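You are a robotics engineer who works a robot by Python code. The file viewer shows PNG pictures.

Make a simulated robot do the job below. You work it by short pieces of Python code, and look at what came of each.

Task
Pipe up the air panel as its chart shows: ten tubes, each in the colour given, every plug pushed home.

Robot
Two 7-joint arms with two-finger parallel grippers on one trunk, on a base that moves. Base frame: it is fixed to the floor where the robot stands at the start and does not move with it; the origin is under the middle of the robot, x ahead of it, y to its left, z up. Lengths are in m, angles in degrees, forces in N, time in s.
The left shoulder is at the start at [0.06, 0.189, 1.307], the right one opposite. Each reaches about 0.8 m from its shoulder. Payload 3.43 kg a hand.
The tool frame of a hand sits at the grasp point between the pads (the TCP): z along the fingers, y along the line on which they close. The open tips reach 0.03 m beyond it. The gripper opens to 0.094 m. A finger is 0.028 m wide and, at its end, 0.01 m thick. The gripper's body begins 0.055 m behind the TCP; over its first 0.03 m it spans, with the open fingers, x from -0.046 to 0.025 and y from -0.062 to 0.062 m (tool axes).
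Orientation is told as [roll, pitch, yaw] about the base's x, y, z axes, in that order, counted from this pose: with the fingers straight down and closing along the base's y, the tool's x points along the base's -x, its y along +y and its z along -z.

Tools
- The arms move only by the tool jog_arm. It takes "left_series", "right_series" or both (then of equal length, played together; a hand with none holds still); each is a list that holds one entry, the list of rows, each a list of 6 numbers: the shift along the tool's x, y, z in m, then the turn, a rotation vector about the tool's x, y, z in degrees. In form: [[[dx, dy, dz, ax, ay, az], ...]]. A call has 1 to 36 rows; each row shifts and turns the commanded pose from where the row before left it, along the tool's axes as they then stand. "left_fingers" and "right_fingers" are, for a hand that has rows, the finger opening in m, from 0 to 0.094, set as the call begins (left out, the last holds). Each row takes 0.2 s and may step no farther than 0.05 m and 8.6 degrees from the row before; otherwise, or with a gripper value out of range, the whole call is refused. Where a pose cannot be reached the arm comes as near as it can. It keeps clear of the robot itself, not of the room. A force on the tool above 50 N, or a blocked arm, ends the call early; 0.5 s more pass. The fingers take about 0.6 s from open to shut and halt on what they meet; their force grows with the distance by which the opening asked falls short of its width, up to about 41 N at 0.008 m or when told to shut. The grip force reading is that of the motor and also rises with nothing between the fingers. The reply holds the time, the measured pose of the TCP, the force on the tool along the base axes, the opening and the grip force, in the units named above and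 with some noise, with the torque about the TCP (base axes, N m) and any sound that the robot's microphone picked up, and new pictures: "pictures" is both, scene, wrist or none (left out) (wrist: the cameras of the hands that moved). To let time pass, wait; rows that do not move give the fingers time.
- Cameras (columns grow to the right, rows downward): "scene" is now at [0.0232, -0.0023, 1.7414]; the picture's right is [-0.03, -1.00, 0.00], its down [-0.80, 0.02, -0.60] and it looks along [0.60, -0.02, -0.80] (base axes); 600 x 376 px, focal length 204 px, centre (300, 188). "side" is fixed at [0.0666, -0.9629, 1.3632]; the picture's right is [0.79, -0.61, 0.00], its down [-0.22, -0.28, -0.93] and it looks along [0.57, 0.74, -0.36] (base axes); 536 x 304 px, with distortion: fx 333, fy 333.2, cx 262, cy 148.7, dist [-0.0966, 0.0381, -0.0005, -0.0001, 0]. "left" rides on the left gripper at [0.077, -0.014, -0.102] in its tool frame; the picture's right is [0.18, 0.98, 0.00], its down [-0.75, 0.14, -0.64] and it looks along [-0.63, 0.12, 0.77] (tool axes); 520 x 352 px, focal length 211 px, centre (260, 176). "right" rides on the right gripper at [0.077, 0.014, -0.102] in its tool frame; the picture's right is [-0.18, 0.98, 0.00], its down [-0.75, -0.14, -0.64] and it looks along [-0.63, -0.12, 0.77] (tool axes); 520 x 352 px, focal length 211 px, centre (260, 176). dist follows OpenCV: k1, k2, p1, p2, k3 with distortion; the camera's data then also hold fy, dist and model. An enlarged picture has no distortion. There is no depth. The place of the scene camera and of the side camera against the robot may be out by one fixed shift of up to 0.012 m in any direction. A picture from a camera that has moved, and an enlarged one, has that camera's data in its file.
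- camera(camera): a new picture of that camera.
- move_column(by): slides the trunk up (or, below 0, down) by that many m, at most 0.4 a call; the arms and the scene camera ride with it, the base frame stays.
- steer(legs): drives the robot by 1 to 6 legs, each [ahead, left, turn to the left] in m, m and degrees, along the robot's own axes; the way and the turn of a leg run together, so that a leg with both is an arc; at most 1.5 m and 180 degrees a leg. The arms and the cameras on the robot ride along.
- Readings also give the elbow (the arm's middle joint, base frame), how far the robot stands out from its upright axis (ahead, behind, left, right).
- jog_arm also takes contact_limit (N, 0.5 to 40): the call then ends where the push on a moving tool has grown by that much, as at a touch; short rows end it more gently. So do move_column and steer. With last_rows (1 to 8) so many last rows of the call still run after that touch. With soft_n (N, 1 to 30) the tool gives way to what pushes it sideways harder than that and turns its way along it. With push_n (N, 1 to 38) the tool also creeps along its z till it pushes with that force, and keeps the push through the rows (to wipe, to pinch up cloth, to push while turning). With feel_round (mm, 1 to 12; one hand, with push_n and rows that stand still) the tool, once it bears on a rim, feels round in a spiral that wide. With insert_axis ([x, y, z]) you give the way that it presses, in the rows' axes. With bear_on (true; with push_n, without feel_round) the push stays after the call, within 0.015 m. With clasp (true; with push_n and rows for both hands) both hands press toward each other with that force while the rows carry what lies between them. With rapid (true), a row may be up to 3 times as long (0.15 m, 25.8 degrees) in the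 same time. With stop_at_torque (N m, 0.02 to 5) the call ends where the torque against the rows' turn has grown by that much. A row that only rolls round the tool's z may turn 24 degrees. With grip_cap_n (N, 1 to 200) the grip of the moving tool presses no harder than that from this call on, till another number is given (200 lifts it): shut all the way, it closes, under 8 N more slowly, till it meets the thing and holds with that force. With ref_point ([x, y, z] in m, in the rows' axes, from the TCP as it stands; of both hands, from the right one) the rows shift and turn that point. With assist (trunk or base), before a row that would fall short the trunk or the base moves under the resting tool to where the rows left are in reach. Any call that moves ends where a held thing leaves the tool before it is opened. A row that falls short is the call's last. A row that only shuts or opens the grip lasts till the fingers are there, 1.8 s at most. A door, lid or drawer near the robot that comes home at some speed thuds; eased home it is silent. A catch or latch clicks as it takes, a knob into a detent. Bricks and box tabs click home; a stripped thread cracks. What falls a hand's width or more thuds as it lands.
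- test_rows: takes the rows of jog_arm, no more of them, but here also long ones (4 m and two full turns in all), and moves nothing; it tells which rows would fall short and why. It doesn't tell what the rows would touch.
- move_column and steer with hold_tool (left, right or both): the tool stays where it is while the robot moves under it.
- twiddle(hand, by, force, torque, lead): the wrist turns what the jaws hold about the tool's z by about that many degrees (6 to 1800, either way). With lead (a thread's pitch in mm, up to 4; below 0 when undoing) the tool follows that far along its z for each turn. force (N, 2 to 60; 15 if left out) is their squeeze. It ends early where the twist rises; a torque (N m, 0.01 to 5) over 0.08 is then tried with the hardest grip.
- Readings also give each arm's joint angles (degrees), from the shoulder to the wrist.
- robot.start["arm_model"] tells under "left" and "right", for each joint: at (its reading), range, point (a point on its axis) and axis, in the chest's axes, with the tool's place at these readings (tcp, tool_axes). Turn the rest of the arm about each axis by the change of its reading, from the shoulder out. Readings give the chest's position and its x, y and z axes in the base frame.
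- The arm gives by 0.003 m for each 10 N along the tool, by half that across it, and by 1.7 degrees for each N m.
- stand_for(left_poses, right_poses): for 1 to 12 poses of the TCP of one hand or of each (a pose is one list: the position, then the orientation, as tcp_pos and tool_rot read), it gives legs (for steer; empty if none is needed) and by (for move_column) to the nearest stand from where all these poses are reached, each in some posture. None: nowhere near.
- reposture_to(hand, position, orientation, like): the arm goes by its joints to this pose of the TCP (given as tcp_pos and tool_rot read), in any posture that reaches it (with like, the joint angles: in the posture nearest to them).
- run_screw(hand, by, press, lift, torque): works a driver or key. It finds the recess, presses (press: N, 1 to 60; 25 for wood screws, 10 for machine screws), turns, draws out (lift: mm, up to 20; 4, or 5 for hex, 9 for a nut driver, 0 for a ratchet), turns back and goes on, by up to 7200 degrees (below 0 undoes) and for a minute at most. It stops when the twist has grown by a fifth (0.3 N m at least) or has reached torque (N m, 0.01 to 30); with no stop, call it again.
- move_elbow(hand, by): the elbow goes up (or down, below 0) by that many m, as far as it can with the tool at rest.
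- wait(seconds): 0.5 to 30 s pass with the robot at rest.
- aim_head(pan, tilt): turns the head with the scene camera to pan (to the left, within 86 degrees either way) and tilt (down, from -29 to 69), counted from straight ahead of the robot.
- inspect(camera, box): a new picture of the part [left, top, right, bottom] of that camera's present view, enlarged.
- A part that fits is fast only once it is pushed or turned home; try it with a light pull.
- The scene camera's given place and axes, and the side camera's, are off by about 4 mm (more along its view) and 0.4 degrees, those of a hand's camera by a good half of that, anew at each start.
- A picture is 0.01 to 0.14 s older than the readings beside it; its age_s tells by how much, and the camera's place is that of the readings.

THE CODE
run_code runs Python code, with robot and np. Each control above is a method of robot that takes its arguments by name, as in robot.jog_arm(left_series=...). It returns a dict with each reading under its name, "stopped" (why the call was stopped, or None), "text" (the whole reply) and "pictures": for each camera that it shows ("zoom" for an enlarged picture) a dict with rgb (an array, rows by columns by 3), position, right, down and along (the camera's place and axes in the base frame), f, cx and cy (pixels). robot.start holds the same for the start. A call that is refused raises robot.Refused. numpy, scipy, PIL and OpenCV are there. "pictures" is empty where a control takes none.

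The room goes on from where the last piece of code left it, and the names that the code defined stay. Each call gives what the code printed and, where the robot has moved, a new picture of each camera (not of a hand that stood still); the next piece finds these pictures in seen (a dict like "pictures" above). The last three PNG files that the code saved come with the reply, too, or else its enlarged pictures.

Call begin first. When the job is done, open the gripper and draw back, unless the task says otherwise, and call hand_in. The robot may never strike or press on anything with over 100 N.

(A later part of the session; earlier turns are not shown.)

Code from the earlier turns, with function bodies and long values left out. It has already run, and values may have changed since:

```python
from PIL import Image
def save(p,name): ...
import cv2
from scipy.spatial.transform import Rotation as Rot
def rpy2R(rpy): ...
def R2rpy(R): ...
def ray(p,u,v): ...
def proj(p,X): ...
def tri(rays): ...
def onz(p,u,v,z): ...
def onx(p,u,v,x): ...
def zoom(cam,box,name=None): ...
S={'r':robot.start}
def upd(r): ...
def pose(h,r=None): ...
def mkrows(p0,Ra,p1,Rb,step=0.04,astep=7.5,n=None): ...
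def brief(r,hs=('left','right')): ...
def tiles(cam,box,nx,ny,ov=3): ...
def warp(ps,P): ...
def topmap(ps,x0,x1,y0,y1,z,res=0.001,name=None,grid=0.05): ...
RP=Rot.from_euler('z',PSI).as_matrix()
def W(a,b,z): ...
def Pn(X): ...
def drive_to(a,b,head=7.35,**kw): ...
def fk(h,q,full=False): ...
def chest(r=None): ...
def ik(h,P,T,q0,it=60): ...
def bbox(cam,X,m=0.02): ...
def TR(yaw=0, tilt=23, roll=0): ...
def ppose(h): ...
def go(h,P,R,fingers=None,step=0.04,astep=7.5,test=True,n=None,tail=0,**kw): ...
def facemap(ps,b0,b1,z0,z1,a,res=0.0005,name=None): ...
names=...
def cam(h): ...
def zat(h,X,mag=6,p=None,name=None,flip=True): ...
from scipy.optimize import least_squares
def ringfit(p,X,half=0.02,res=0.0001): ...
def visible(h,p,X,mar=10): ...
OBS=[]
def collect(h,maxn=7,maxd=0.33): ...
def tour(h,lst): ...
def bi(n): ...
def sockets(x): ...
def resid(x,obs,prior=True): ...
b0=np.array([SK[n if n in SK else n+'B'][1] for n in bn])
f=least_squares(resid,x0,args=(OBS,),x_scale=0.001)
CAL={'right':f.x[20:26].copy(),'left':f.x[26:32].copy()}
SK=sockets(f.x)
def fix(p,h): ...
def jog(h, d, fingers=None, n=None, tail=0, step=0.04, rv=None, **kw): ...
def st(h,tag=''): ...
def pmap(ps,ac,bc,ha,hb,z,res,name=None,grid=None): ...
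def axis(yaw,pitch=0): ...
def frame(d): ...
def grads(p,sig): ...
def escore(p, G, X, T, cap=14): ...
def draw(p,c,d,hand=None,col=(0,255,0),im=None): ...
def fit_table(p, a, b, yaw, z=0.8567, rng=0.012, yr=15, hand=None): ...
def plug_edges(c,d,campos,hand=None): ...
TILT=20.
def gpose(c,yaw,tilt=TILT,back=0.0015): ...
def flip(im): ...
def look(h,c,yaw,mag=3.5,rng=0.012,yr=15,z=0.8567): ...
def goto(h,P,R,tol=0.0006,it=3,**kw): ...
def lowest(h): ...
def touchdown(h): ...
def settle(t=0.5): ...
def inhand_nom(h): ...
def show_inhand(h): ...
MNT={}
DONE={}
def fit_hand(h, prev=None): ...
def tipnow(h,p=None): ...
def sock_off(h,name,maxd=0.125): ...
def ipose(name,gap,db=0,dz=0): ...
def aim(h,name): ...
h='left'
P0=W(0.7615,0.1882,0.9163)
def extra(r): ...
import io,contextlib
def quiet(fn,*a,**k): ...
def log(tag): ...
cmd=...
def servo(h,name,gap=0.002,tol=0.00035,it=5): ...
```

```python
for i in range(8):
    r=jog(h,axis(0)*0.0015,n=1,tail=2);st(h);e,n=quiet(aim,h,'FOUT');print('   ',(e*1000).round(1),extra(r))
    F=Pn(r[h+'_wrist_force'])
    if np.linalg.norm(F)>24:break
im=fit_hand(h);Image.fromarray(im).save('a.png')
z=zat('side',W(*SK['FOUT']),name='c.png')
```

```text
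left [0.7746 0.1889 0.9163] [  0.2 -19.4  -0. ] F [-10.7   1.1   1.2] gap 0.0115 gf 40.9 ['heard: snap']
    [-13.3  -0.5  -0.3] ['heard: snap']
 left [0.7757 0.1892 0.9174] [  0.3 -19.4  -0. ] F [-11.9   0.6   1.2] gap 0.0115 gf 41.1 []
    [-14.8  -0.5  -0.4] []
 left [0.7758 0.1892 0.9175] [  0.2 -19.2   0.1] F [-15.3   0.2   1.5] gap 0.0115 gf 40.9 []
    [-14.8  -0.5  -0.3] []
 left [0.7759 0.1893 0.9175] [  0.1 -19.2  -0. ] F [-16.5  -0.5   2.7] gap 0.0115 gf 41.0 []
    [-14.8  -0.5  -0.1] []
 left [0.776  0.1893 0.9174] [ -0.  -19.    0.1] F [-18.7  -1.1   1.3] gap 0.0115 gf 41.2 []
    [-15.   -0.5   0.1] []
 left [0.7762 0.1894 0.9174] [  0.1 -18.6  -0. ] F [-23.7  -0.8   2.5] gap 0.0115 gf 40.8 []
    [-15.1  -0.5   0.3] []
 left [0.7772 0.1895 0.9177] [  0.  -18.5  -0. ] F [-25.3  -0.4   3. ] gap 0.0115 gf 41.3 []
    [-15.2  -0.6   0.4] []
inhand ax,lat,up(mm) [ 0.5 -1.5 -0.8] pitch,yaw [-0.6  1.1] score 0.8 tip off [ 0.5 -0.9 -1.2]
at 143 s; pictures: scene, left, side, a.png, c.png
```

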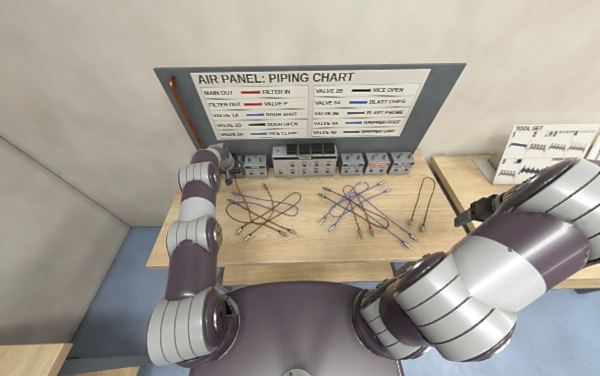

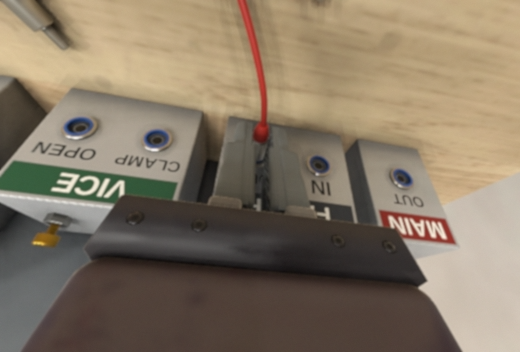

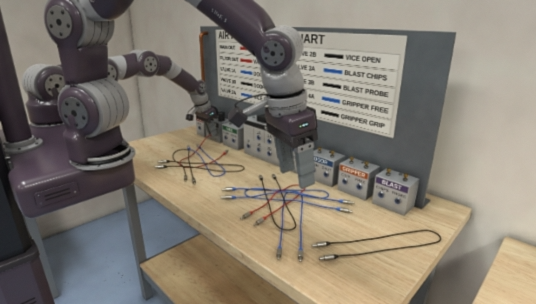

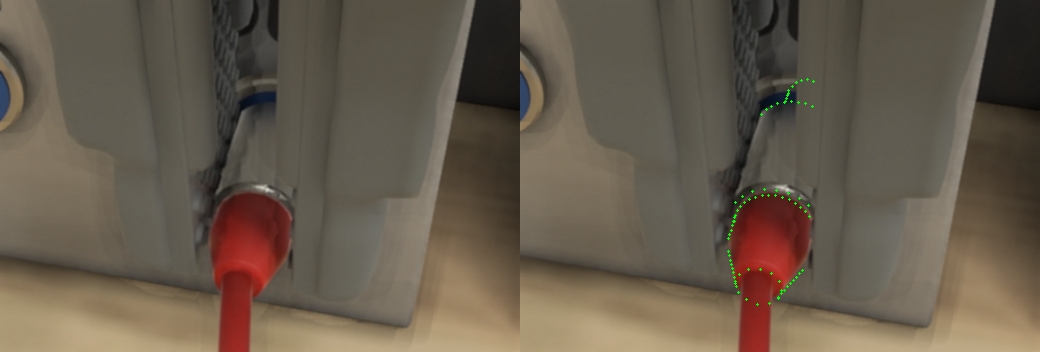

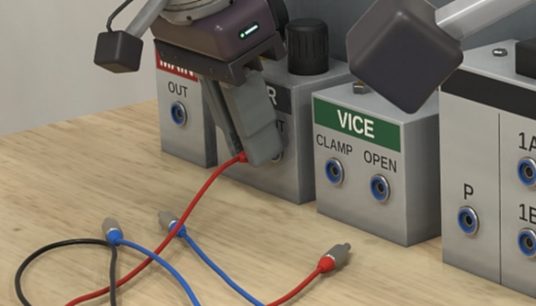

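```python
for i in range(10):
    r=jog(h,-axis(0)*(0.003 if i<2 else 0.0015),n=1,tail=2);st(h);e,n=quiet(aim,h,'FOUT');print('   ',(e*1000).round(1),extra(r))
    F=Pn(r[h+'_wrist_force'])
    if F[0]>2.0:break
jog(h,axis(0)*0.0015,n=1,tail=2);st(h)
r=jog(h,[0,0,0],fingers=0.03,tail=3);st(h);print(extra(r))
r=jog(h,RP@np.array([-0.02,0,0.05]),step=0.02,tail=1);st(h);print(extra(r))
DONE['FOUT']='red'
z=zat('side',W(*SK['FOUT']),name='c.png');z=zat(h,W(*SK['FOUT']),mag=4,name='a.png')
```

```text
left [0.7771 0.1895 0.9176] [  0.2 -18.6  -0. ] F [-18.7  -0.6   2.4] gap 0.0115 gf 40.9 []
    [-14.6  -1.1   1.2] []
 left [0.7769 0.1896 0.9173] [  0.2 -19.1  -0.1] F [-13.1  -0.3   0.7] gap 0.0115 gf 40.7 []
    [-14.6  -1.1   1.3] []
 left [0.7768 0.1896 0.9173] [  0.2 -19.3  -0.1] F [-11.1  -1.4   1.9] gap 0.0115 gf 40.8 []
    [-14.5  -1.1   1.2] []
 left [0.7767 0.1897 0.9172] [  0.1 -19.4  -0.2] F [-9.1 -2.   1.2] gap 0.0115 gf 41.2 []
    [-14.6  -1.1   1.3] []
 left [0.7766 0.1884 0.9159] [  0.2 -19.7  -0. ] F [-4.5 -1.   0. ] gap 0.0115 gf 41.5 []
    [-14.5  -1.1   1.1] []
 left [0.7766 0.1883 0.9159] [  0.2 -19.8   0.1] F [-2.2 -1.5 -2.3] gap 0.0115 gf 40.9 []
    [-14.5  -1.1   1.1] []
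 left [0.7764 0.1883 0.9159] [  0.2 -20.1  -0.1] F [ 2.  -2.4 -3.5] gap 0.0115 gf 41.0 []
    [-14.5  -1.1   1.1] []
 left [0.7764 0.1882 0.9158] [  0.3 -20.1  -0. ] F [-0.6 -0.4 -0.7] gap 0.0115 gf 41.4 []
 left [0.7769 0.1885 0.9161] [  0.3 -20.   -0. ] F [-0.1  0.7  0.3] gap 0.0309 gf 0.0 []
[]
 left [0.7564 0.1901 0.9646] [  0.3 -20.1   0.2] F [ 0.2 -0.1 -0.3] gap 0.0309 gf 0.0 []
[]
at 151 s; pictures: scene, right, left, side, c.png, a.png
```

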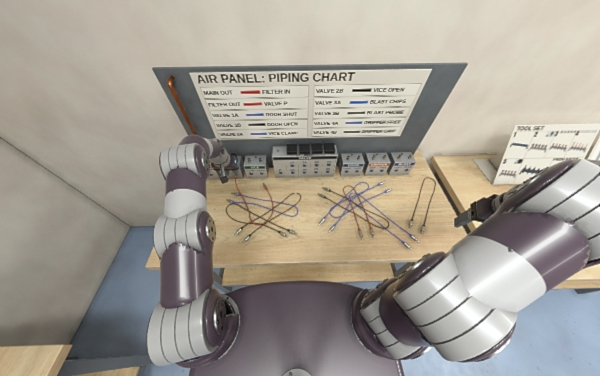

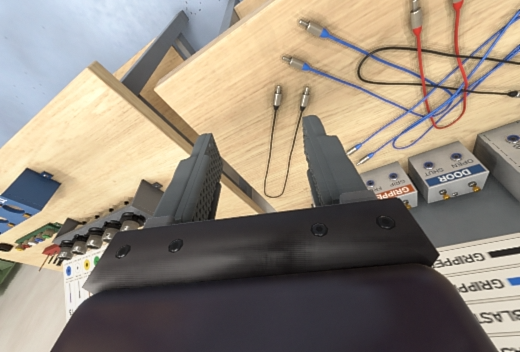

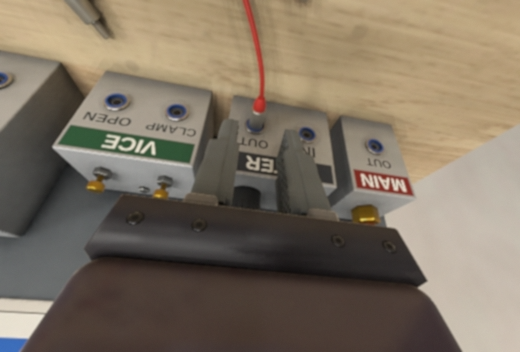

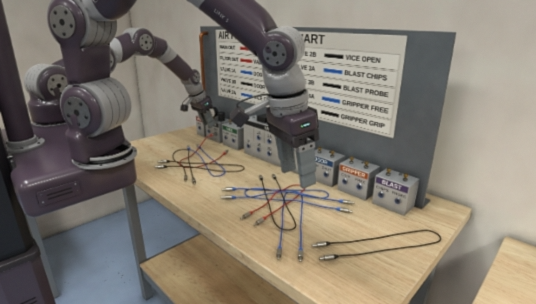

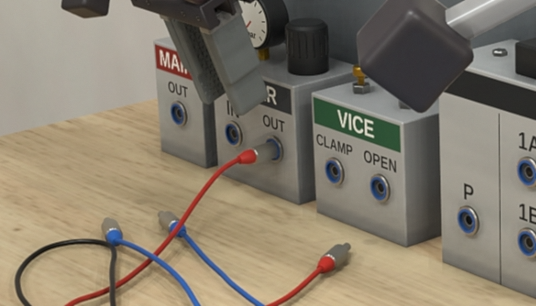

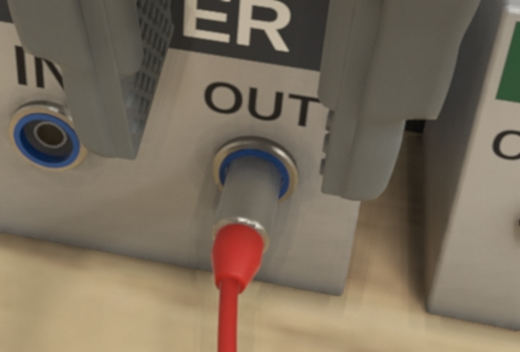

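```python
def hover(h,c,yaw,up=0.045,rng=0.012,yr=15,gap=0.034):
    P,R=gpose(c,yaw);go(h,P+[0,0,up],R,fingers=gap);settle();st(h,'hover')
    return look(h,c,yaw,rng=rng,yr=yr)
def grab(h,c,yaw,lift=0.04,gap=None):
    P,R=gpose(c,yaw);go(h,P+[0,0,0.009],R,fingers=gap);settle()
    c,yaw,s,im1=look(h,c,yaw,rng=0.004,yr=5)
    P,R=gpose(c,yaw);go(h,P+[0,0,0.006],R,test=False)
    touchdown(h);settle();zl=lowest(h);print('lowest',round(zl,4))
    if not S['r'] or zl>0.8525:
        Image.fromarray(im1).save('a.png');raise RuntimeError('stopped high')
    # place of the plug against the hand, with the camera's mean mount
    p=fix(zat(h,W(*c)-axis(yaw)*0.012,mag=3.5),h);C=np.array([p['right'],p['down'],p['along']])
    cc=CAL[h];Cm=cv2.Rodrigues(cc[3:])[0].T@MNT[h][1].T;pm=MNT[h][0]+MNT[h][1]@cc[:3]
    Rt=C.T@Cm;Pt=p['position']-Rt@pm;zl=min((Pt+Rt@np.array([sx*0.014,0,0.03]))[2] for sx in(1,-1))
    c2,y2,s=fit_table(p,c[0],c[1],yaw,z=zl+0.0063,rng=0.004,yr=5);im2=flip(draw(p,W(*c2),axis(y2)))
    d=gpose(c2,y2)[0]-Pt-frame(axis(y2))[:,1]*LAT[h];d[2]=0.0002;print('fine',(d@frame(axis(y2))*1000).round(1),round(s,2))
    if np.linalg.norm(d)>0.006: Image.fromarray(im2).save('a.png');raise RuntimeError('odd')
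    if np.linalg.norm(d)>0.0008: jog(h,d,tail=1)
    jog(h,[0,0,0],fingers=0.0,tail=5);st(h,'shut')
    jog(h,[0,0,lift],step=0.015);settle();st(h,'lifted')
    im3=fit_hand(h)
    Image.fromarray(np.hstack([im2,im3])).save('a.png')
LAT={'left':-0.0015,'right':0.0}
c,yaw,s,im=hover('left',[0.738,0.048],18);Image.fromarray(im).save('a.png')
```

```text
hover left [0.7153 0.037  0.9319] [ -0.3 -20.   17.7] F [-0.4  0.2  0.4] gap 0.0343 gf 0.1 []
plug [0.7537 0.0509 0.8567] 27.4 score 0.6
at 153 s; pictures: scene, left, side, a.png
```

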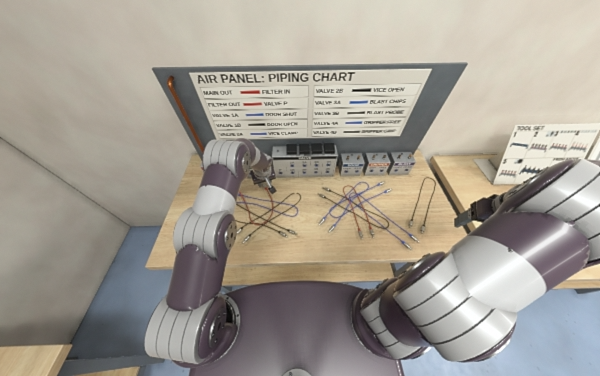

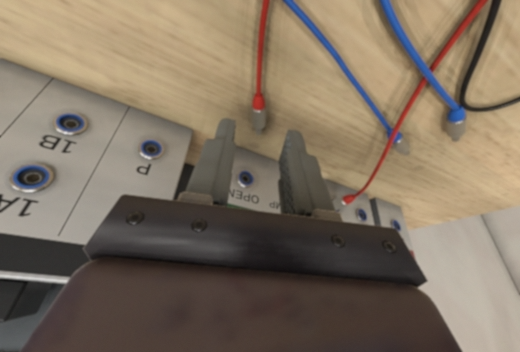

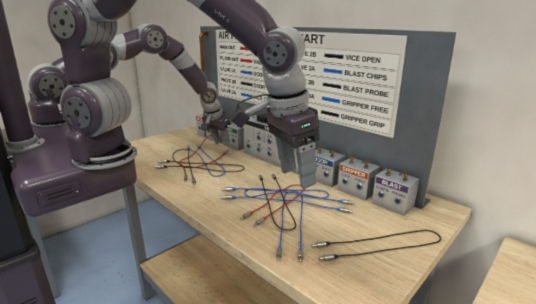

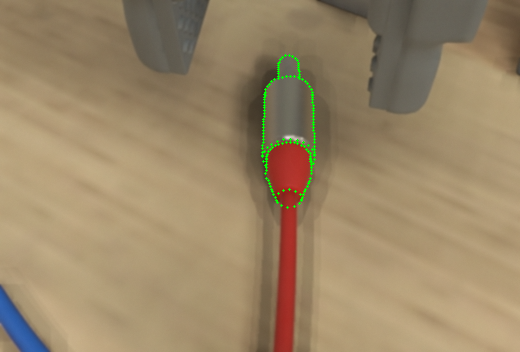

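```python
def boxpts(lo,hi,s=0.008):
    g=[np.linspace(l,u,max(2,int((u-l)/s)+1)) for l,u in zip(lo,hi)];return np.stack(np.meshgrid(*g),-1).reshape(-1,3)
def handpts(h,gap):
    sy=-1 if h=='left' else 1
    return np.vstack([boxpts([-0.014,gap/2,0],[0.014,gap/2+0.01,0.03],0.004),boxpts([-0.014,-gap/2-0.01,0],[0.014,-gap/2,0.03],0.004),
      boxpts([-0.016,gap/2,-0.055],[0.016,gap/2+0.018,0]),boxpts([-0.016,-gap/2-0.018,-0.055],[0.016,-gap/2,0]),
      boxpts([-0.046,-0.062,-0.11],[0.025,0.062,-0.055],0.012),boxpts([-0.045,-0.045,-0.24],[0.045,0.045,-0.11],0.02),
      boxpts([0.057,sy*0.014-0.022,-0.135],[0.11,sy*0.014+0.022,-0.09],0.015)])
def obstacles():
    B=[([0.8015,-0.305,0.8],[0.9,0.005,1.03]),([0.8015,-0.70,0.8],[0.9,0.345,0.955]),([0.815,-0.70,0.8],[0.9,0.345,1.02]),([0.87,-0.75,0.8],[0.95,0.40,1.45])]
    for n in DONE:
        k=SK[n];B.append(([0.765,k[1]-0.0065,k[2]-0.0065],[0.81,k[1]+0.0065,k[2]+0.0065]))
    return B
def clear(h,P,R,gap=0.034):
    X=(handpts(h,gap)@R.T+P)@RP
    return min(np.linalg.norm(np.maximum(0,np.maximum(np.array(lo)-X,X-np.array(hi))),axis=1).min() for lo,hi in obstacles())
print('clear',clear('left',*gpose(c,yaw)))
grab('left',c,yaw)
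P,R=ipose('P',0.012);go('left',P,R);settle();st('left')
im=fit_hand('left');Image.fromarray(im).save('b.png')
e,n=aim('left','P')
```

```text
clear 0.019707704445177
plug [0.7532 0.0512 0.8567] 27.4 score 0.74
STOPPED: stopped in row 10 (left hand): the force on the tool changed by as much as was asked; the commanded pose now l
touch left [0.7315 0.0399 0.8825] [  0.2 -20.   27.2] F [ 0.   0.8 -0.2] gap 0.0343 gf 0.1 []
lowest 0.8495
fine [0.4 0.9 0.2] 0.74
shut left [0.7314 0.0418 0.8836] [ -0.1 -19.8  27.3] F [-0.   1.2 -0.7] gap 0.0117 gf 40.9 []
lifted left [0.7306 0.0421 0.9229] [ -0.2 -19.6  27.2] F [ 1.4 -0.3 -1. ] gap 0.0117 gf 41.2 []
inhand ax,lat,up(mm) [ 0.6 -1.7 -1.1] pitch,yaw [1.3 0.7] score 0.82 tip off [ 0.6 -1.3 -0.4]
 left [ 0.747  -0.0344  0.9165] [  0.6 -20.1  -0.2] F [ 0.5 -0.4  0.3] gap 0.0117 gf 40.7 []
inhand ax,lat,up(mm) [ 0.  -1.5 -0.8] pitch,yaw [0.6 1. ] score 0.8 tip off [ 0.  -1.  -0.4]
rings [('1B', array([-0.4, -1.6]), np.float64(8.65)), ('VOPEN', array([ 0.7, -1.2]), np.float64(8.66)), ('2B', array([-0.9, -1.7]), np.float64(8.69))] off [-0.8 -0.1 -1. ]
to go (mm) [14.2  2.9 -0.3] dir [1.    0.016 0.012]
at 164 s; pictures: scene, left, side, a.png, b.png
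```

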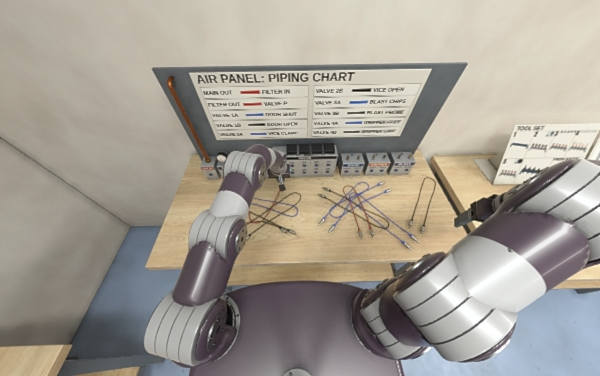

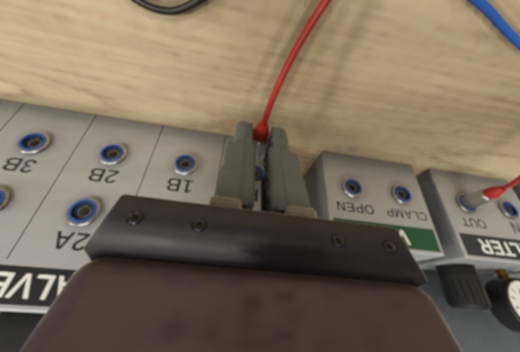

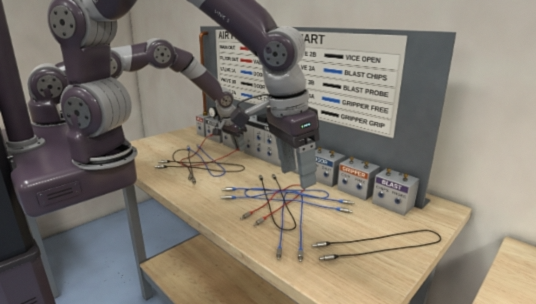

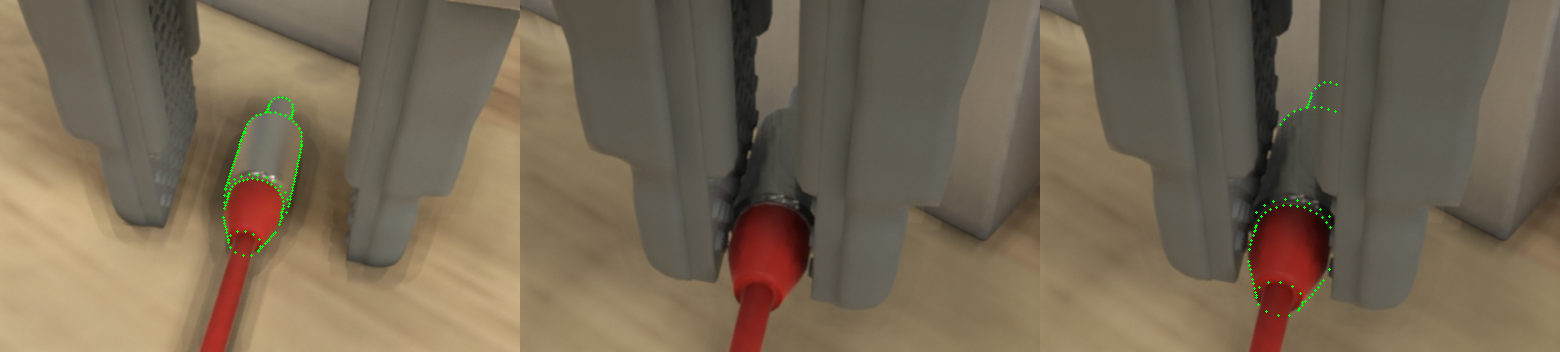

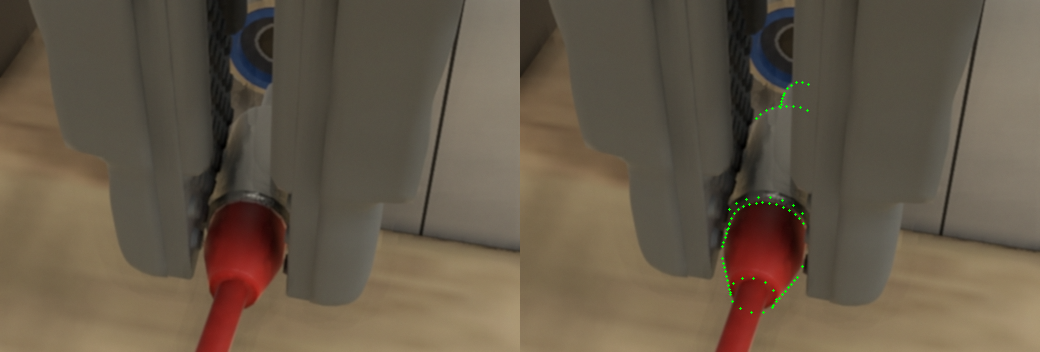

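```python
keys=sorted(set(tuple(o['P']) for o in OBS))
def resid2(x):
    sk=sockets(x);rs=[]
    for o in OBS:
        h_=o['h'];k=20+(6 if h_=='left' else 0);j=32+6*keys.index(tuple(o['P']))
        C0=Rot.from_matrix([o['C'].T,o['R']@MNT[h_][1]]).mean().as_matrix().T;p0=(o['pos']+o['P']+o['R']@MNT[h_][0])/2
        pos=p0+C0.T@x[k:k+3]+x[j:j+3];C=cv2.Rodrigues(x[k+3:k+6]+x[j+3:j+6])[0].T@C0
        v=C@(W(*sk[o['n']])-pos);rs.append((v-o['d']*(v@o['d']))/0.0001)
    pp=x[32:].reshape(-1,6)
    return np.r_[np.concatenate(rs),x[20:23]/0.002,x[26:29]/0.002,x[23:26]/0.004,x[29:32]/0.004,(x[4:20]-b0)/0.02,pp[:,:3].ravel()/0.0005,pp[:,3:].ravel()/0.0015]
f3=least_squares(resid2,np.r_[f.x,np.zeros(6*len(keys))],x_scale=0.001,loss='soft_l1')
print(f3.x[:4],f3.x[4:20],np.diff(f3.x[4:20]),f3.x[20:26],f3.x[26:32],np.sqrt((f3.fun[:3*len(OBS)]**2).mean()*3)*0.1,sep='\n')
```

```text
[0.7988 0.0031 0.8899 0.9398]
[ 0.3267  0.2405  0.1882  0.1154  0.0635 -0.0303 -0.0901 -0.148  -0.206  -0.2639 -0.3588 -0.4107 -0.4835 -0.5354 -0.6082 -0.66  ]
[-0.0862 -0.0523 -0.0728 -0.0519 -0.0938 -0.0599 -0.0579 -0.0579 -0.0579 -0.0949 -0.0519 -0.0728 -0.0518 -0.0728 -0.0519]
[ 0.0006 -0.0014  0.0019  0.0025  0.0015  0.0008]
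[ 0.0008 -0.0001 -0.001   0.0033  0.0011 -0.002 ]
0.021807838812696295
at 164 s; pictures: none, as the robot has not moved
```

```python
CAL={'right':f3.x[20:26].copy(),'left':f3.x[26:32].copy()};SK=sockets(f3.x);SK['MAIN'][1]=0.2405+0.0738;RR=0.00866
BIAS={'left':np.array([0,0.0003,0.0]),'right':np.zeros(3)}
def heard(r): return [l for l in r['text'].split('\n') if l.startswith('heard')]
def force(h): return Pn(S['r'][h+'_wrist_force'])
def line_up(h,name):
    for gap,g in((0.006,1.0),(0.003,1.0),(0.001,0.8)):
        e,n=quiet(aim,h,name);print('aim',(e*1000).round(1),n)
        if n==0:
            if gap==0.006: raise RuntimeError('no rings seen')
            e=last
        else: e=e+BIAS[h]
        d=e-np.array([gap,0,0]);d[1:]*=g
        if np.abs(d[1:]).max()>0.05: raise RuntimeError('far')
        jog(h,RP@d,step=0.01,tail=1);settle();last=e-d
    e,n=quiet(aim,h,name);print('aim',(e*1000).round(1),n);return e
def push(h,name):
    snap=False;tr=[];a0=Pn(pose(h)[0])[0]
    for i in range(22):
        r=jog(h,axis(0)*0.002,n=1,tail=2);F=force(h);dep=Pn(pose(h)[0])[0]-a0
        tr.append('%.1f:(%.0f,%.0f,%.0f)%s'%(dep*1000,*F,heard(r) or ''))
        if 'snap' in ''.join(heard(r)):snap=True
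        if not snap and -F[0]>8.5 and dep<0.0055: print(*tr);print('BLOCKED at the mouth');return False
        if (snap and -F[0]>18) or np.linalg.norm(F)>27:break
    print(*tr);e,n=quiet(aim,h,name);print('snap',snap,'depth',(e*1000).round(1),n)
    return snap
def release(h,name,col):
    tr=[]
    for i in range(12):
        F=force(h);s=0.003 if F[0]<-8 else 0.0012
        r=jog(h,-axis(0)*s,n=1,tail=2);tr.append('%.1f%s'%(force(h)[0],heard(r) or ''))
        if force(h)[0]>2.0:break
    e,n=quiet(aim,h,name);print('pull',*tr,'depth',(e*1000).round(1),n)
    jog(h,axis(0)*0.0013,n=1,tail=1)
    r=jog(h,[0,0,0],fingers=0.028,tail=3);print(heard(r))
    r=jog(h,RP@np.array([-0.018,0,0.05]),step=0.02,tail=1);print(heard(r));settle();st(h,'off')
    DONE[name]=col
    z=zat(h,W(*SK[name]),mag=3.5);z2=zat('side',W(*SK[name]))
    Image.fromarray(np.hstack([flip(z['rgb'])[24:328],z2['rgb'][:304]])).save('c.png')
def insert(h,name,col):
    line_up(h,name)
    if push(h,name): release(h,name,col)
im=fit_hand('left');e,n=aim('left','P')
insert('left','P','red')
```

```text
inhand ax,lat,up(mm) [-0.1 -0.9 -0.8] pitch,yaw [0.7 1. ] score 0.8 tip off [-0.1 -0.4 -0.4]
rings [('1B', array([-0.2, -1.5]), np.float64(8.65)), ('VOPEN', array([ 0.7, -1.4]), np.float64(8.65)), ('2B', array([-0.4, -1.5]), np.float64(8.68))] off [-0.6  0.1 -1.1]
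to go (mm) [13.9  3.1 -0.1] dir [1.    0.016 0.012]
aim [13.9  3.1 -0.1] 3
aim [ 5.2 -0.6 -0. ] 3
aim [ 2.3 -0.6  1. ] 3
aim [ 0.4 -0.8  0.4] 3
2.0:(1,-0,-1) 3.2:(-1,-1,1) 5.2:(-5,-3,1) 5.4:(-2,-2,0) 8.7:(-3,-3,0) 8.5:(-5,-3,1) 10.5:(-9,-2,2) 11.6:(-10,-1,2) 13.8:(-10,-3,3) 16.2:(-10,-5,2)['heard: snap'] 16.2:(-15,-6,4) 16.4:(-18,-5,2)
snap True depth [-15.6  -0.6   0.6] 3
pull -13.6 -8.5 -1.6 1.3 3.2 depth [-15.5  -0.7   0.4] 3
[]
[]
off left [ 0.7577 -0.0302  0.9651] [  0.2 -20.1  -0.1] F [ 0.1  0.5 -0.2] gap 0.0285 gf 0.0 []
at 182 s; pictures: scene, left, side, c.png
```

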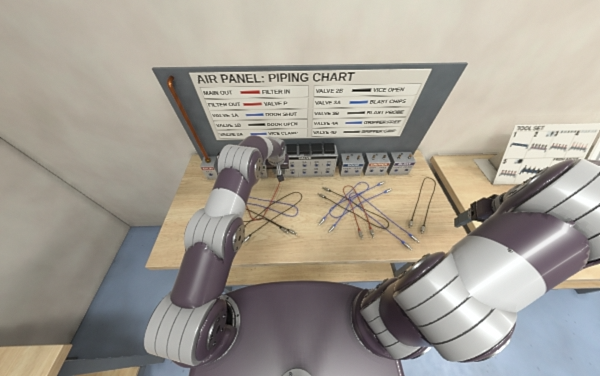

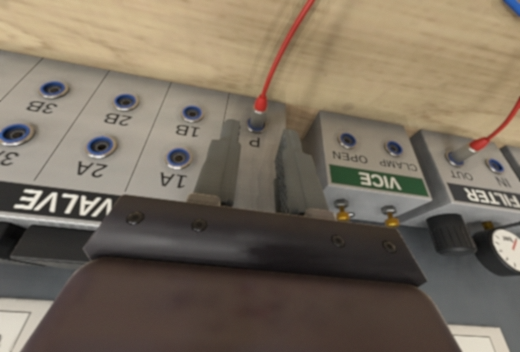

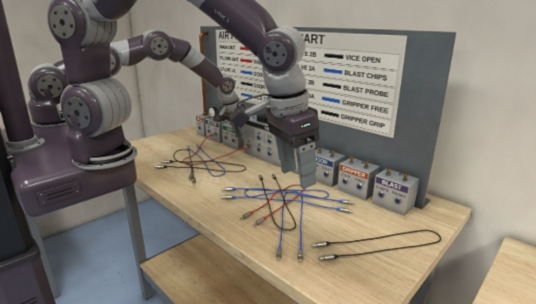

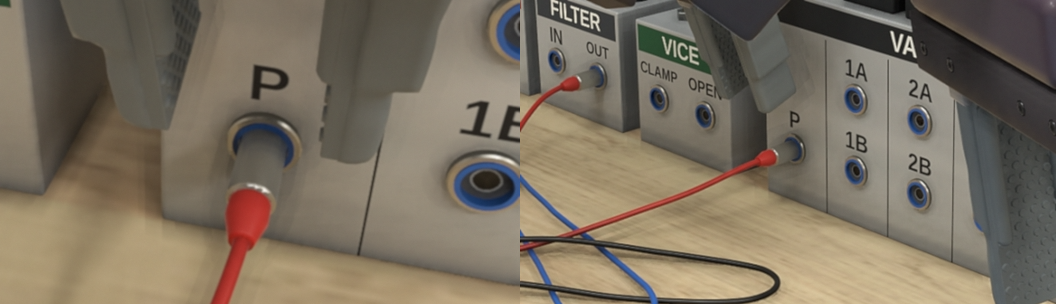

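```python
BIAS['left']=np.array([0,-0.0001,0])
def park(h):
    x,y,hd=S['r']['robot x, y, heading'];a,b,_=Pn([x,y,0]);sg=1 if h=='left' else -1
    p=Pn(pose(h)[0])
    if p[2]<1.0: go(h,W(min(p[0],0.70),p[1],1.02),pose(h)[1],test=False)
    go(h,W(a+0.17,b+sg*0.56,max(1.08,S['r']['chest position'][2]-0.12)),TR(sg*45,15))
park('left');park('right');settle()
p=cam('scene');ob=[]
for n in names:
    if n in DONE:continue
    z=zat('scene',W(*SK[n]),p=p);g=SK[n]+np.array([0,0.004,-0.012]);f_=ringfit(z,g,half=0.022)
    if f_ is not None and f_[2]>30:
        Cm=np.array([z['right'],z['down'],z['along']]);d=Cm@(W(*f_[0])-z['position']);ob.append((n,d/np.linalg.norm(d),Cm,np.array(z['position'])));print(n,((f_[0]-SK[n])*1000).round(1),f_[1:],end='; ')
def rs(x):
    out=[]
    for n,d,Cm,pos in ob:
        v=cv2.Rodrigues(x[3:])[0].T@Cm@(W(*SK[n])-pos-Cm.T@x[:3]);out.append((v-d*(v@d))/0.0007)
    return np.r_[np.concatenate(out),x[:3]/0.008,x[3:]/0.005]
fs=least_squares(rs,np.zeros(6),x_scale=0.001,loss='soft_l1');print(fs.x,np.abs(fs.fun[:-6]).mean());CAL['scene']=fs.x
def survey(a0=0.34,a1=0.84,b0_=-0.80,b1=0.42,res=0.001,name='map.png',z=0.856):
    p=fix(cam('scene'),'scene');out=[]
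    nb=max(1,int(np.ceil((b1-b0_)/0.36)));na=max(1,int(np.ceil((a1-a0)/0.27)))
    for i in range(na):
        for j in range(nb):
            A=a0+(a1-a0)*np.array([i,i+1])/na;B=b0_+(b1-b0_)*np.array([j,j+1])/nb
            uv=proj(p,np.array([W(a,b,z) for a in A for b in B]))
            bx=[max(0,uv[:,0].min()-2),max(0,uv[:,1].min()-2),min(599,uv[:,0].max()+2),min(375,uv[:,1].max()+2)]
            if bx[2]-bx[0]>5 and bx[3]-bx[1]>5: out.append(fix(zoom('scene',bx),'scene'))
    S['tiles']=out
    return pmap(out,(a0+a1)/2,(b0_+b1)/2,(a1-a0)/2,(b1-b0_)/2,z,res,name,0.05)
im=survey()
```

```text
MAIN [  0.   11.3 -12. ] (np.float64(0.008274566851432979), np.int64(64)); FIN [  0.   10.4 -11.6] (np.float64(0.008163363785814507), np.int64(64)); VCLAMP [  0.    9.6 -11.2] (np.float64(0.008148013607249488), np.int64(65)); VOPEN [  0.    9.3 -11.1] (np.float64(0.008202635198311225), np.int64(64)); 1A [ 0.   8.1 -9.7] (np.float64(0.008256272143342989), np.int64(61)); 1B [  0.    8.  -10.2] (np.float64(0.008149567868771098), np.int64(64)); 2A [ 0.   7.8 -9.5] (np.float64(0.008207320240815583), np.int64(59)); 2B [  0.    7.6 -10.2] (np.float64(0.008164264250953363), np.int64(62)); 3A [ 0.   7.2 -9.5] (np.float64(0.00824970253156548), np.int64(64)); 3B [ 0.   7.1 -9.8] (np.float64(0.00815813331959161), np.int64(68)); 4A [ 0.   7.  -9.1] (np.float64(0.008292683784951519), np.int64(60)); 4B [ 0.   6.8 -9.8] (np.float64(0.0081513491120257), np.int64(61)); DOPEN [ 0.   6.2 -9.2] (np.float64(0.008120489470531997), np.int64(63)); DSHUT [ 0.   5.9 -9. ] (np.float64(0.008077233344197337), np.int64(50)); GGRIP [ 0.   5.3 -8.8] (np.float64(0.00821004265474316), np.int64(54)); GFREE [ 0.   5.2 -8.4] (np.float64(0.008054083953063843), np.int64(59)); CHIPS [ 0.   4.6 -8.1] (np.float64(0.00800803563780632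), np.int64(55)); PROBE [ 0.   4.4 -8. ] (np.float64(0.008057616393288497), np.int64(56)); [ 0.0085 -0.0049 -0.0004  0.0019 -0.001   0.0027] 0.06241917704293281
at 190 s; pictures: scene, right, left, side, map.png
```

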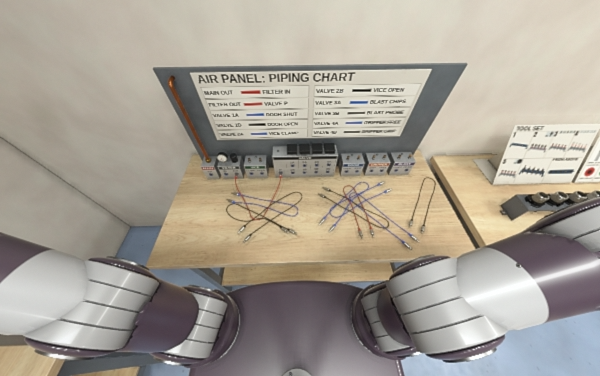

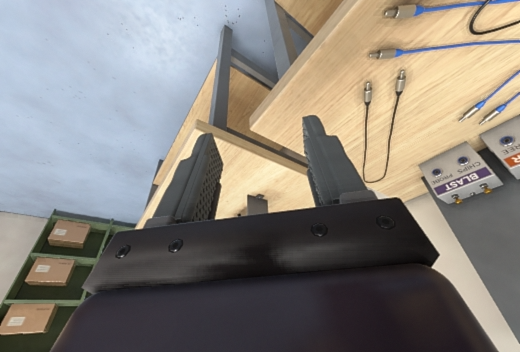

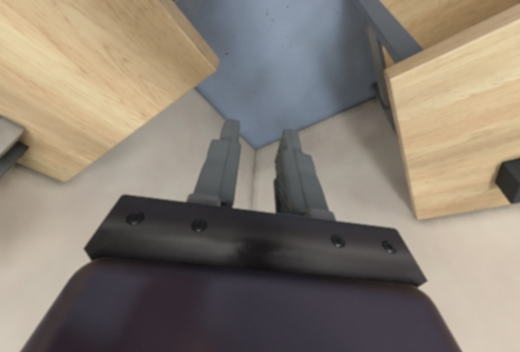

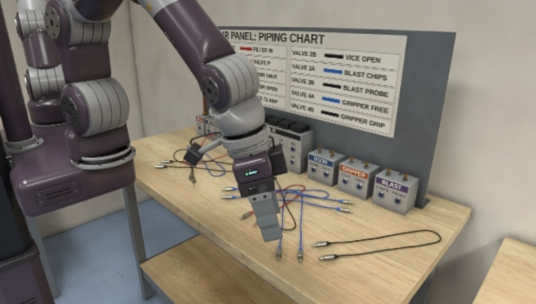

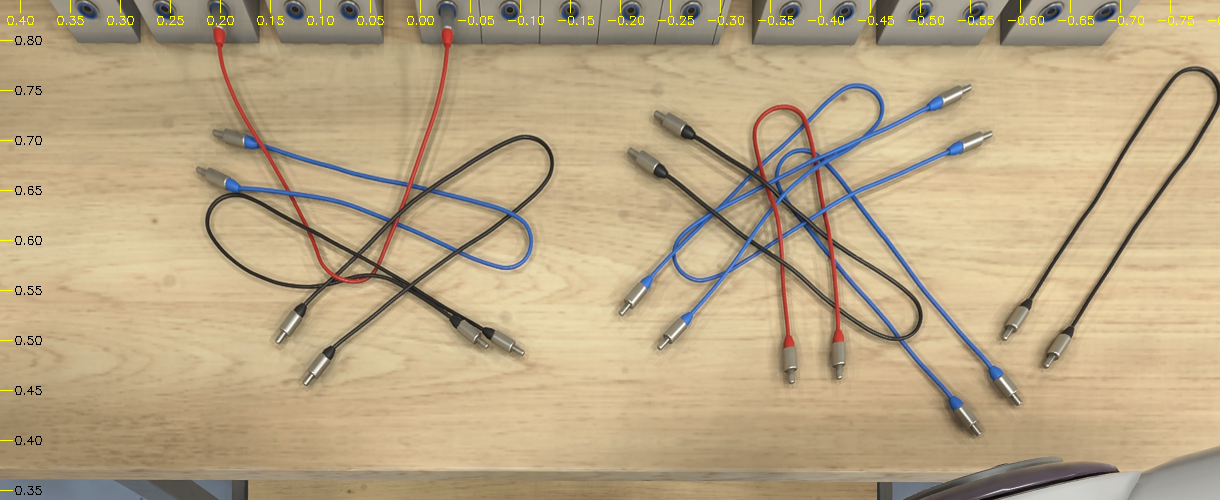

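```python
def close(a0,a1,b0_,b1,name='a.png',res=0.0004):
    p=fix(cam('scene'),'scene');out=[]
    nb=max(1,int(np.ceil((b1-b0_)/0.36)));na=max(1,int(np.ceil((a1-a0)/0.27)))
    return survey(a0,a1,b0_,b1,res,name)
im=close(0.44,0.74,-0.16,0.25,'a.png')
z=zoom('side',[150,140,250,197],'b.png')
go('left',W(0.58,0.08,1.0),TR(0,0),fingers=0.09);settle()
ps=[fix(p,'left') for p in tiles('left',[100,0,420,200],3,3)]
im=pmap(ps,0.59,0.045,0.12,0.18,0.854,0.0003,'c.png',0.05)
```

```text
Traceback (most recent call last):
  File "code36", line 9, in <module>
    ps=[fix(p,'left') for p in tiles('left',[100,0,420,200],3,3)]
                               ~~~~~^^^^^^^^^^^^^^^^^^^^^^^^^^^^
  File "code5", line 8, in tiles
    out.append(zoom(cam,bx))
               ~~~~^^^^^^^^
  File "code3", line 27, in zoom
    r=robot.inspect(camera=cam,box=[int(round(b)) for b in box]);p=r['pictures']['zoom']
Refused: -3 is not a number from 0 to 352
at 194 s; pictures: scene, left, side, a.png, b.png
```

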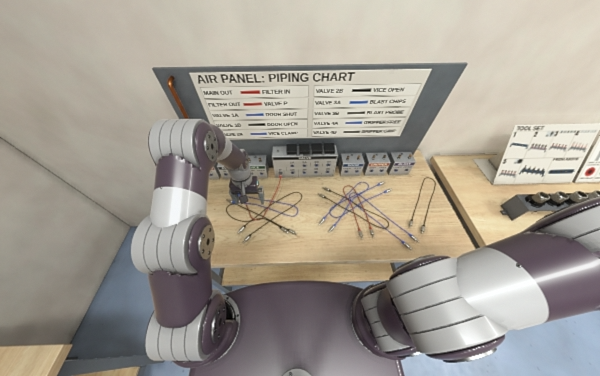

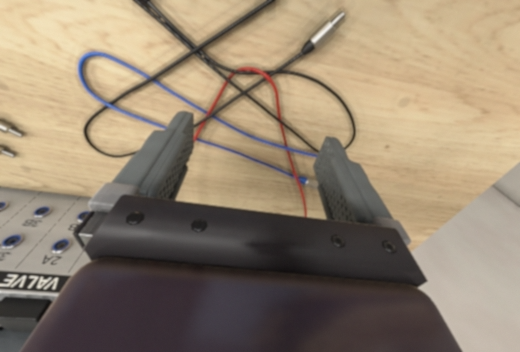

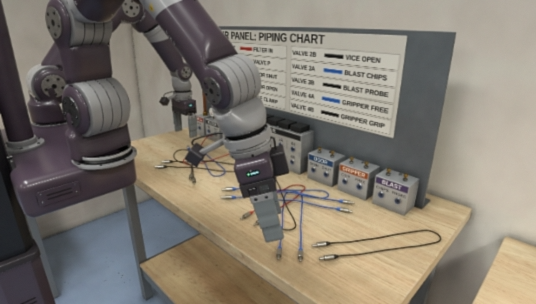

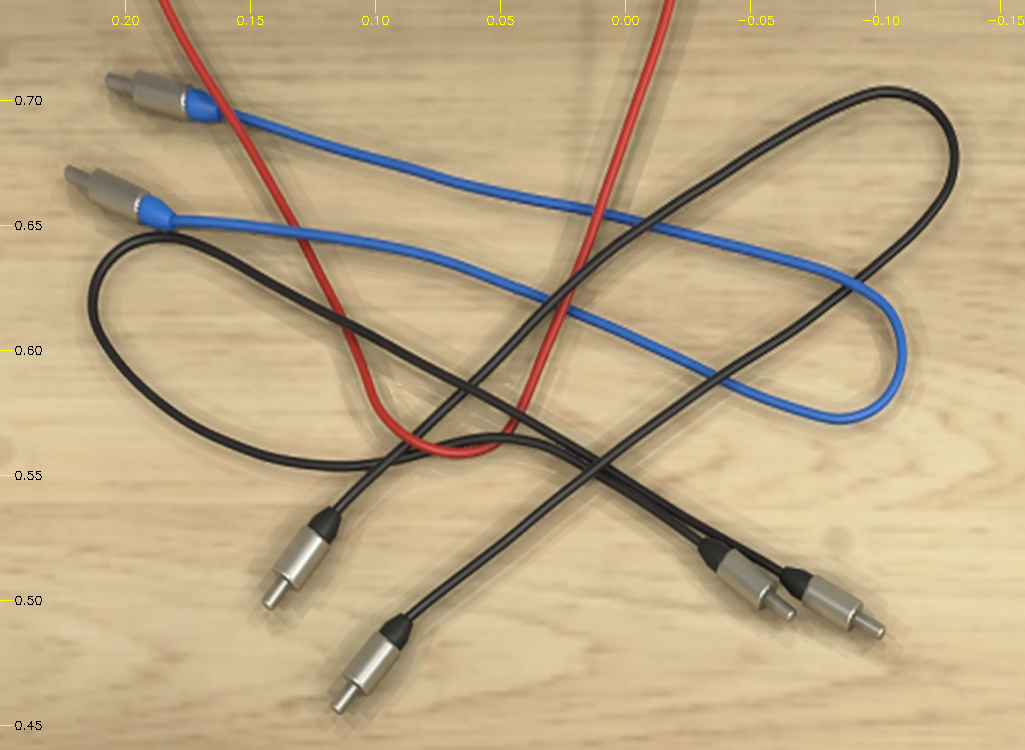

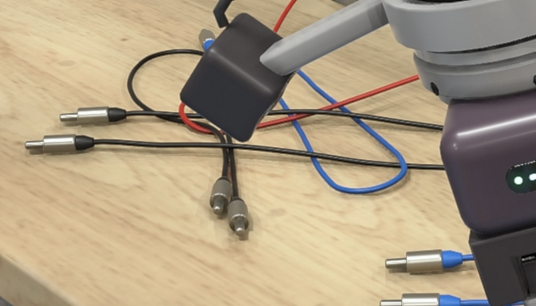

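```python
park('left')
go('right',W(0.66,-0.35,0.98),TR(0,0),fingers=0.094);settle()
ps=[fix(p,'right') for p in tiles('right',[110,4,400,200],4,4)]
im=pmap(ps,0.665,-0.36,0.11,0.13,0.855,0.00022,'a.png',0.05)
go('right',W(0.56,-0.36,0.98),TR(0,0));settle()
ps=[fix(p,'right') for p in tiles('right',[110,4,400,200],4,4)]
im=pmap(ps,0.585,-0.37,0.11,0.14,0.855,0.00022,'b.png',0.05)
```

```text
at 204 s; pictures: scene, right, left, side, a.png, b.png
```

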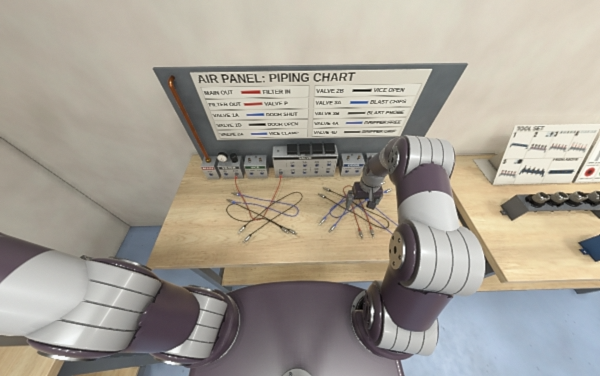

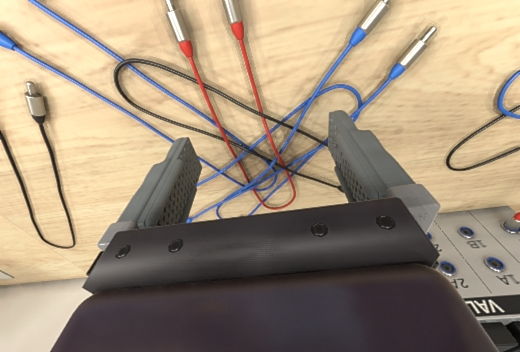

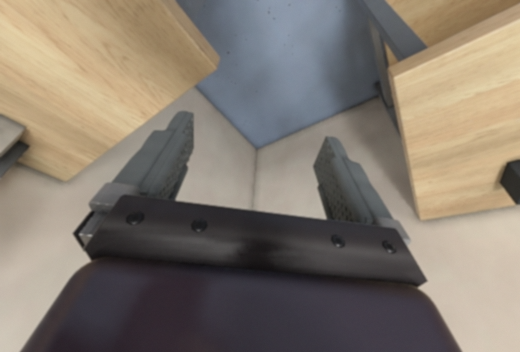

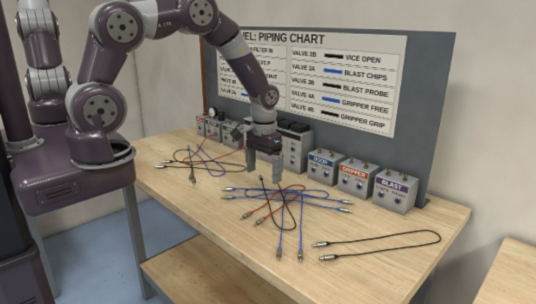

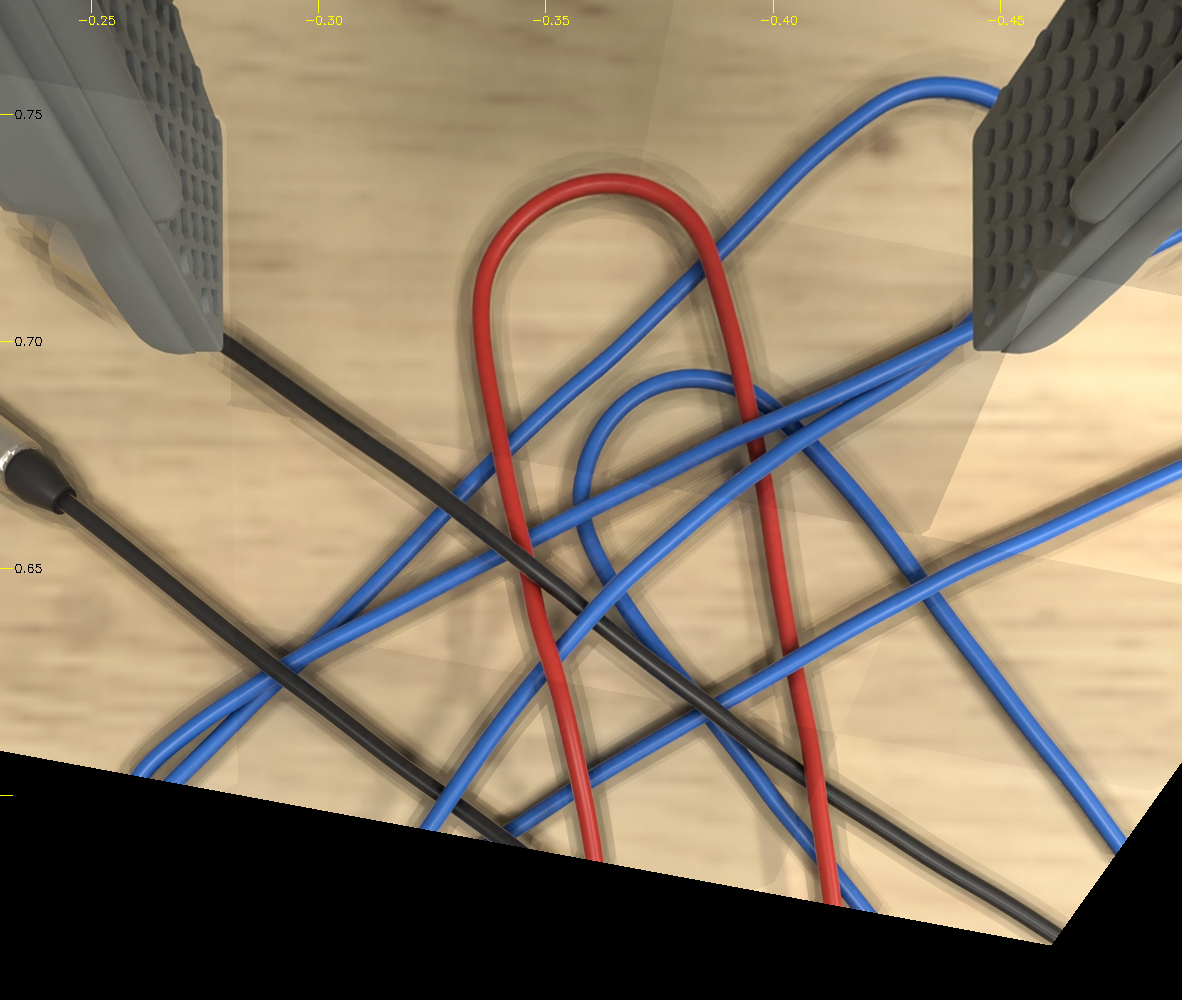

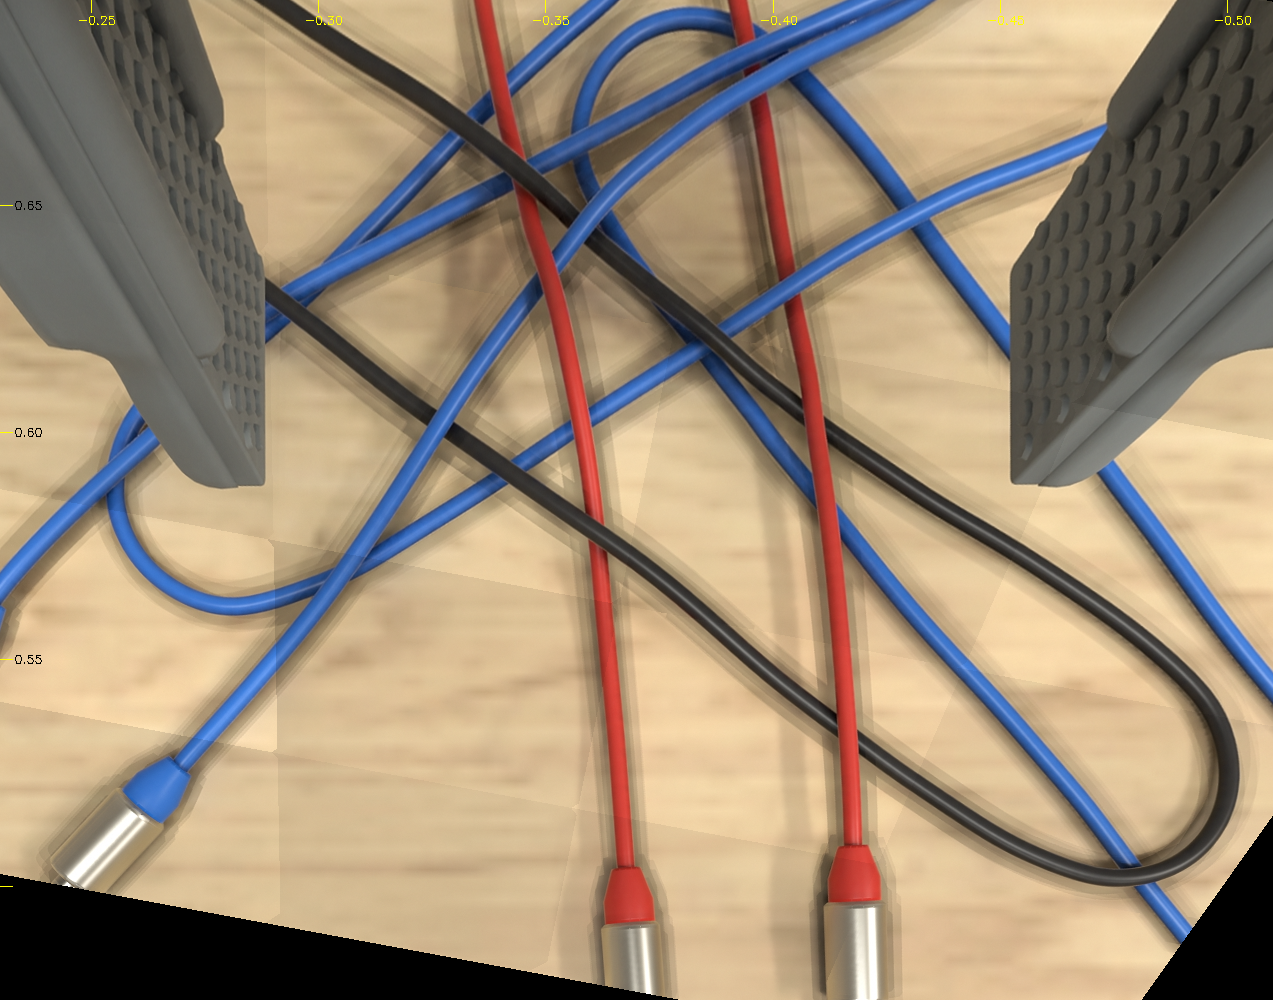

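```python
park('right')
r=drive_to(0.12,-0.44)
go('left',W(0.712,-0.336,0.95),TR(0,8),fingers=0.022);settle();st('left')
off,n=sock_off('left','DOPEN')
p=fix(zat('left',W(0.71,-0.34,0.854),mag=3),'left')
im=pmap([p],0.71,-0.345,0.05,0.05,0.854,0.00015,'a.png',0.01)
```

```text
base [ 0.1203 -0.4421  0.    ] 7.9 None [0.26, 0.26, 0.618, 0.612]
 left [ 0.7158 -0.3357  0.9479] [ 0.1 -7.8  0.3] F [0.1 0.3 0.2] gap 0.0215 gf 0.0 []
rings [('DSHUT', array([-0.2, -0.1]), np.float64(8.61)), ('GGRIP', array([-0.3, -0. ]), np.float64(8.67))] off [ 0.1 -0.3 -0.1]
at 215 s; pictures: scene, right, left, side, a.png
```

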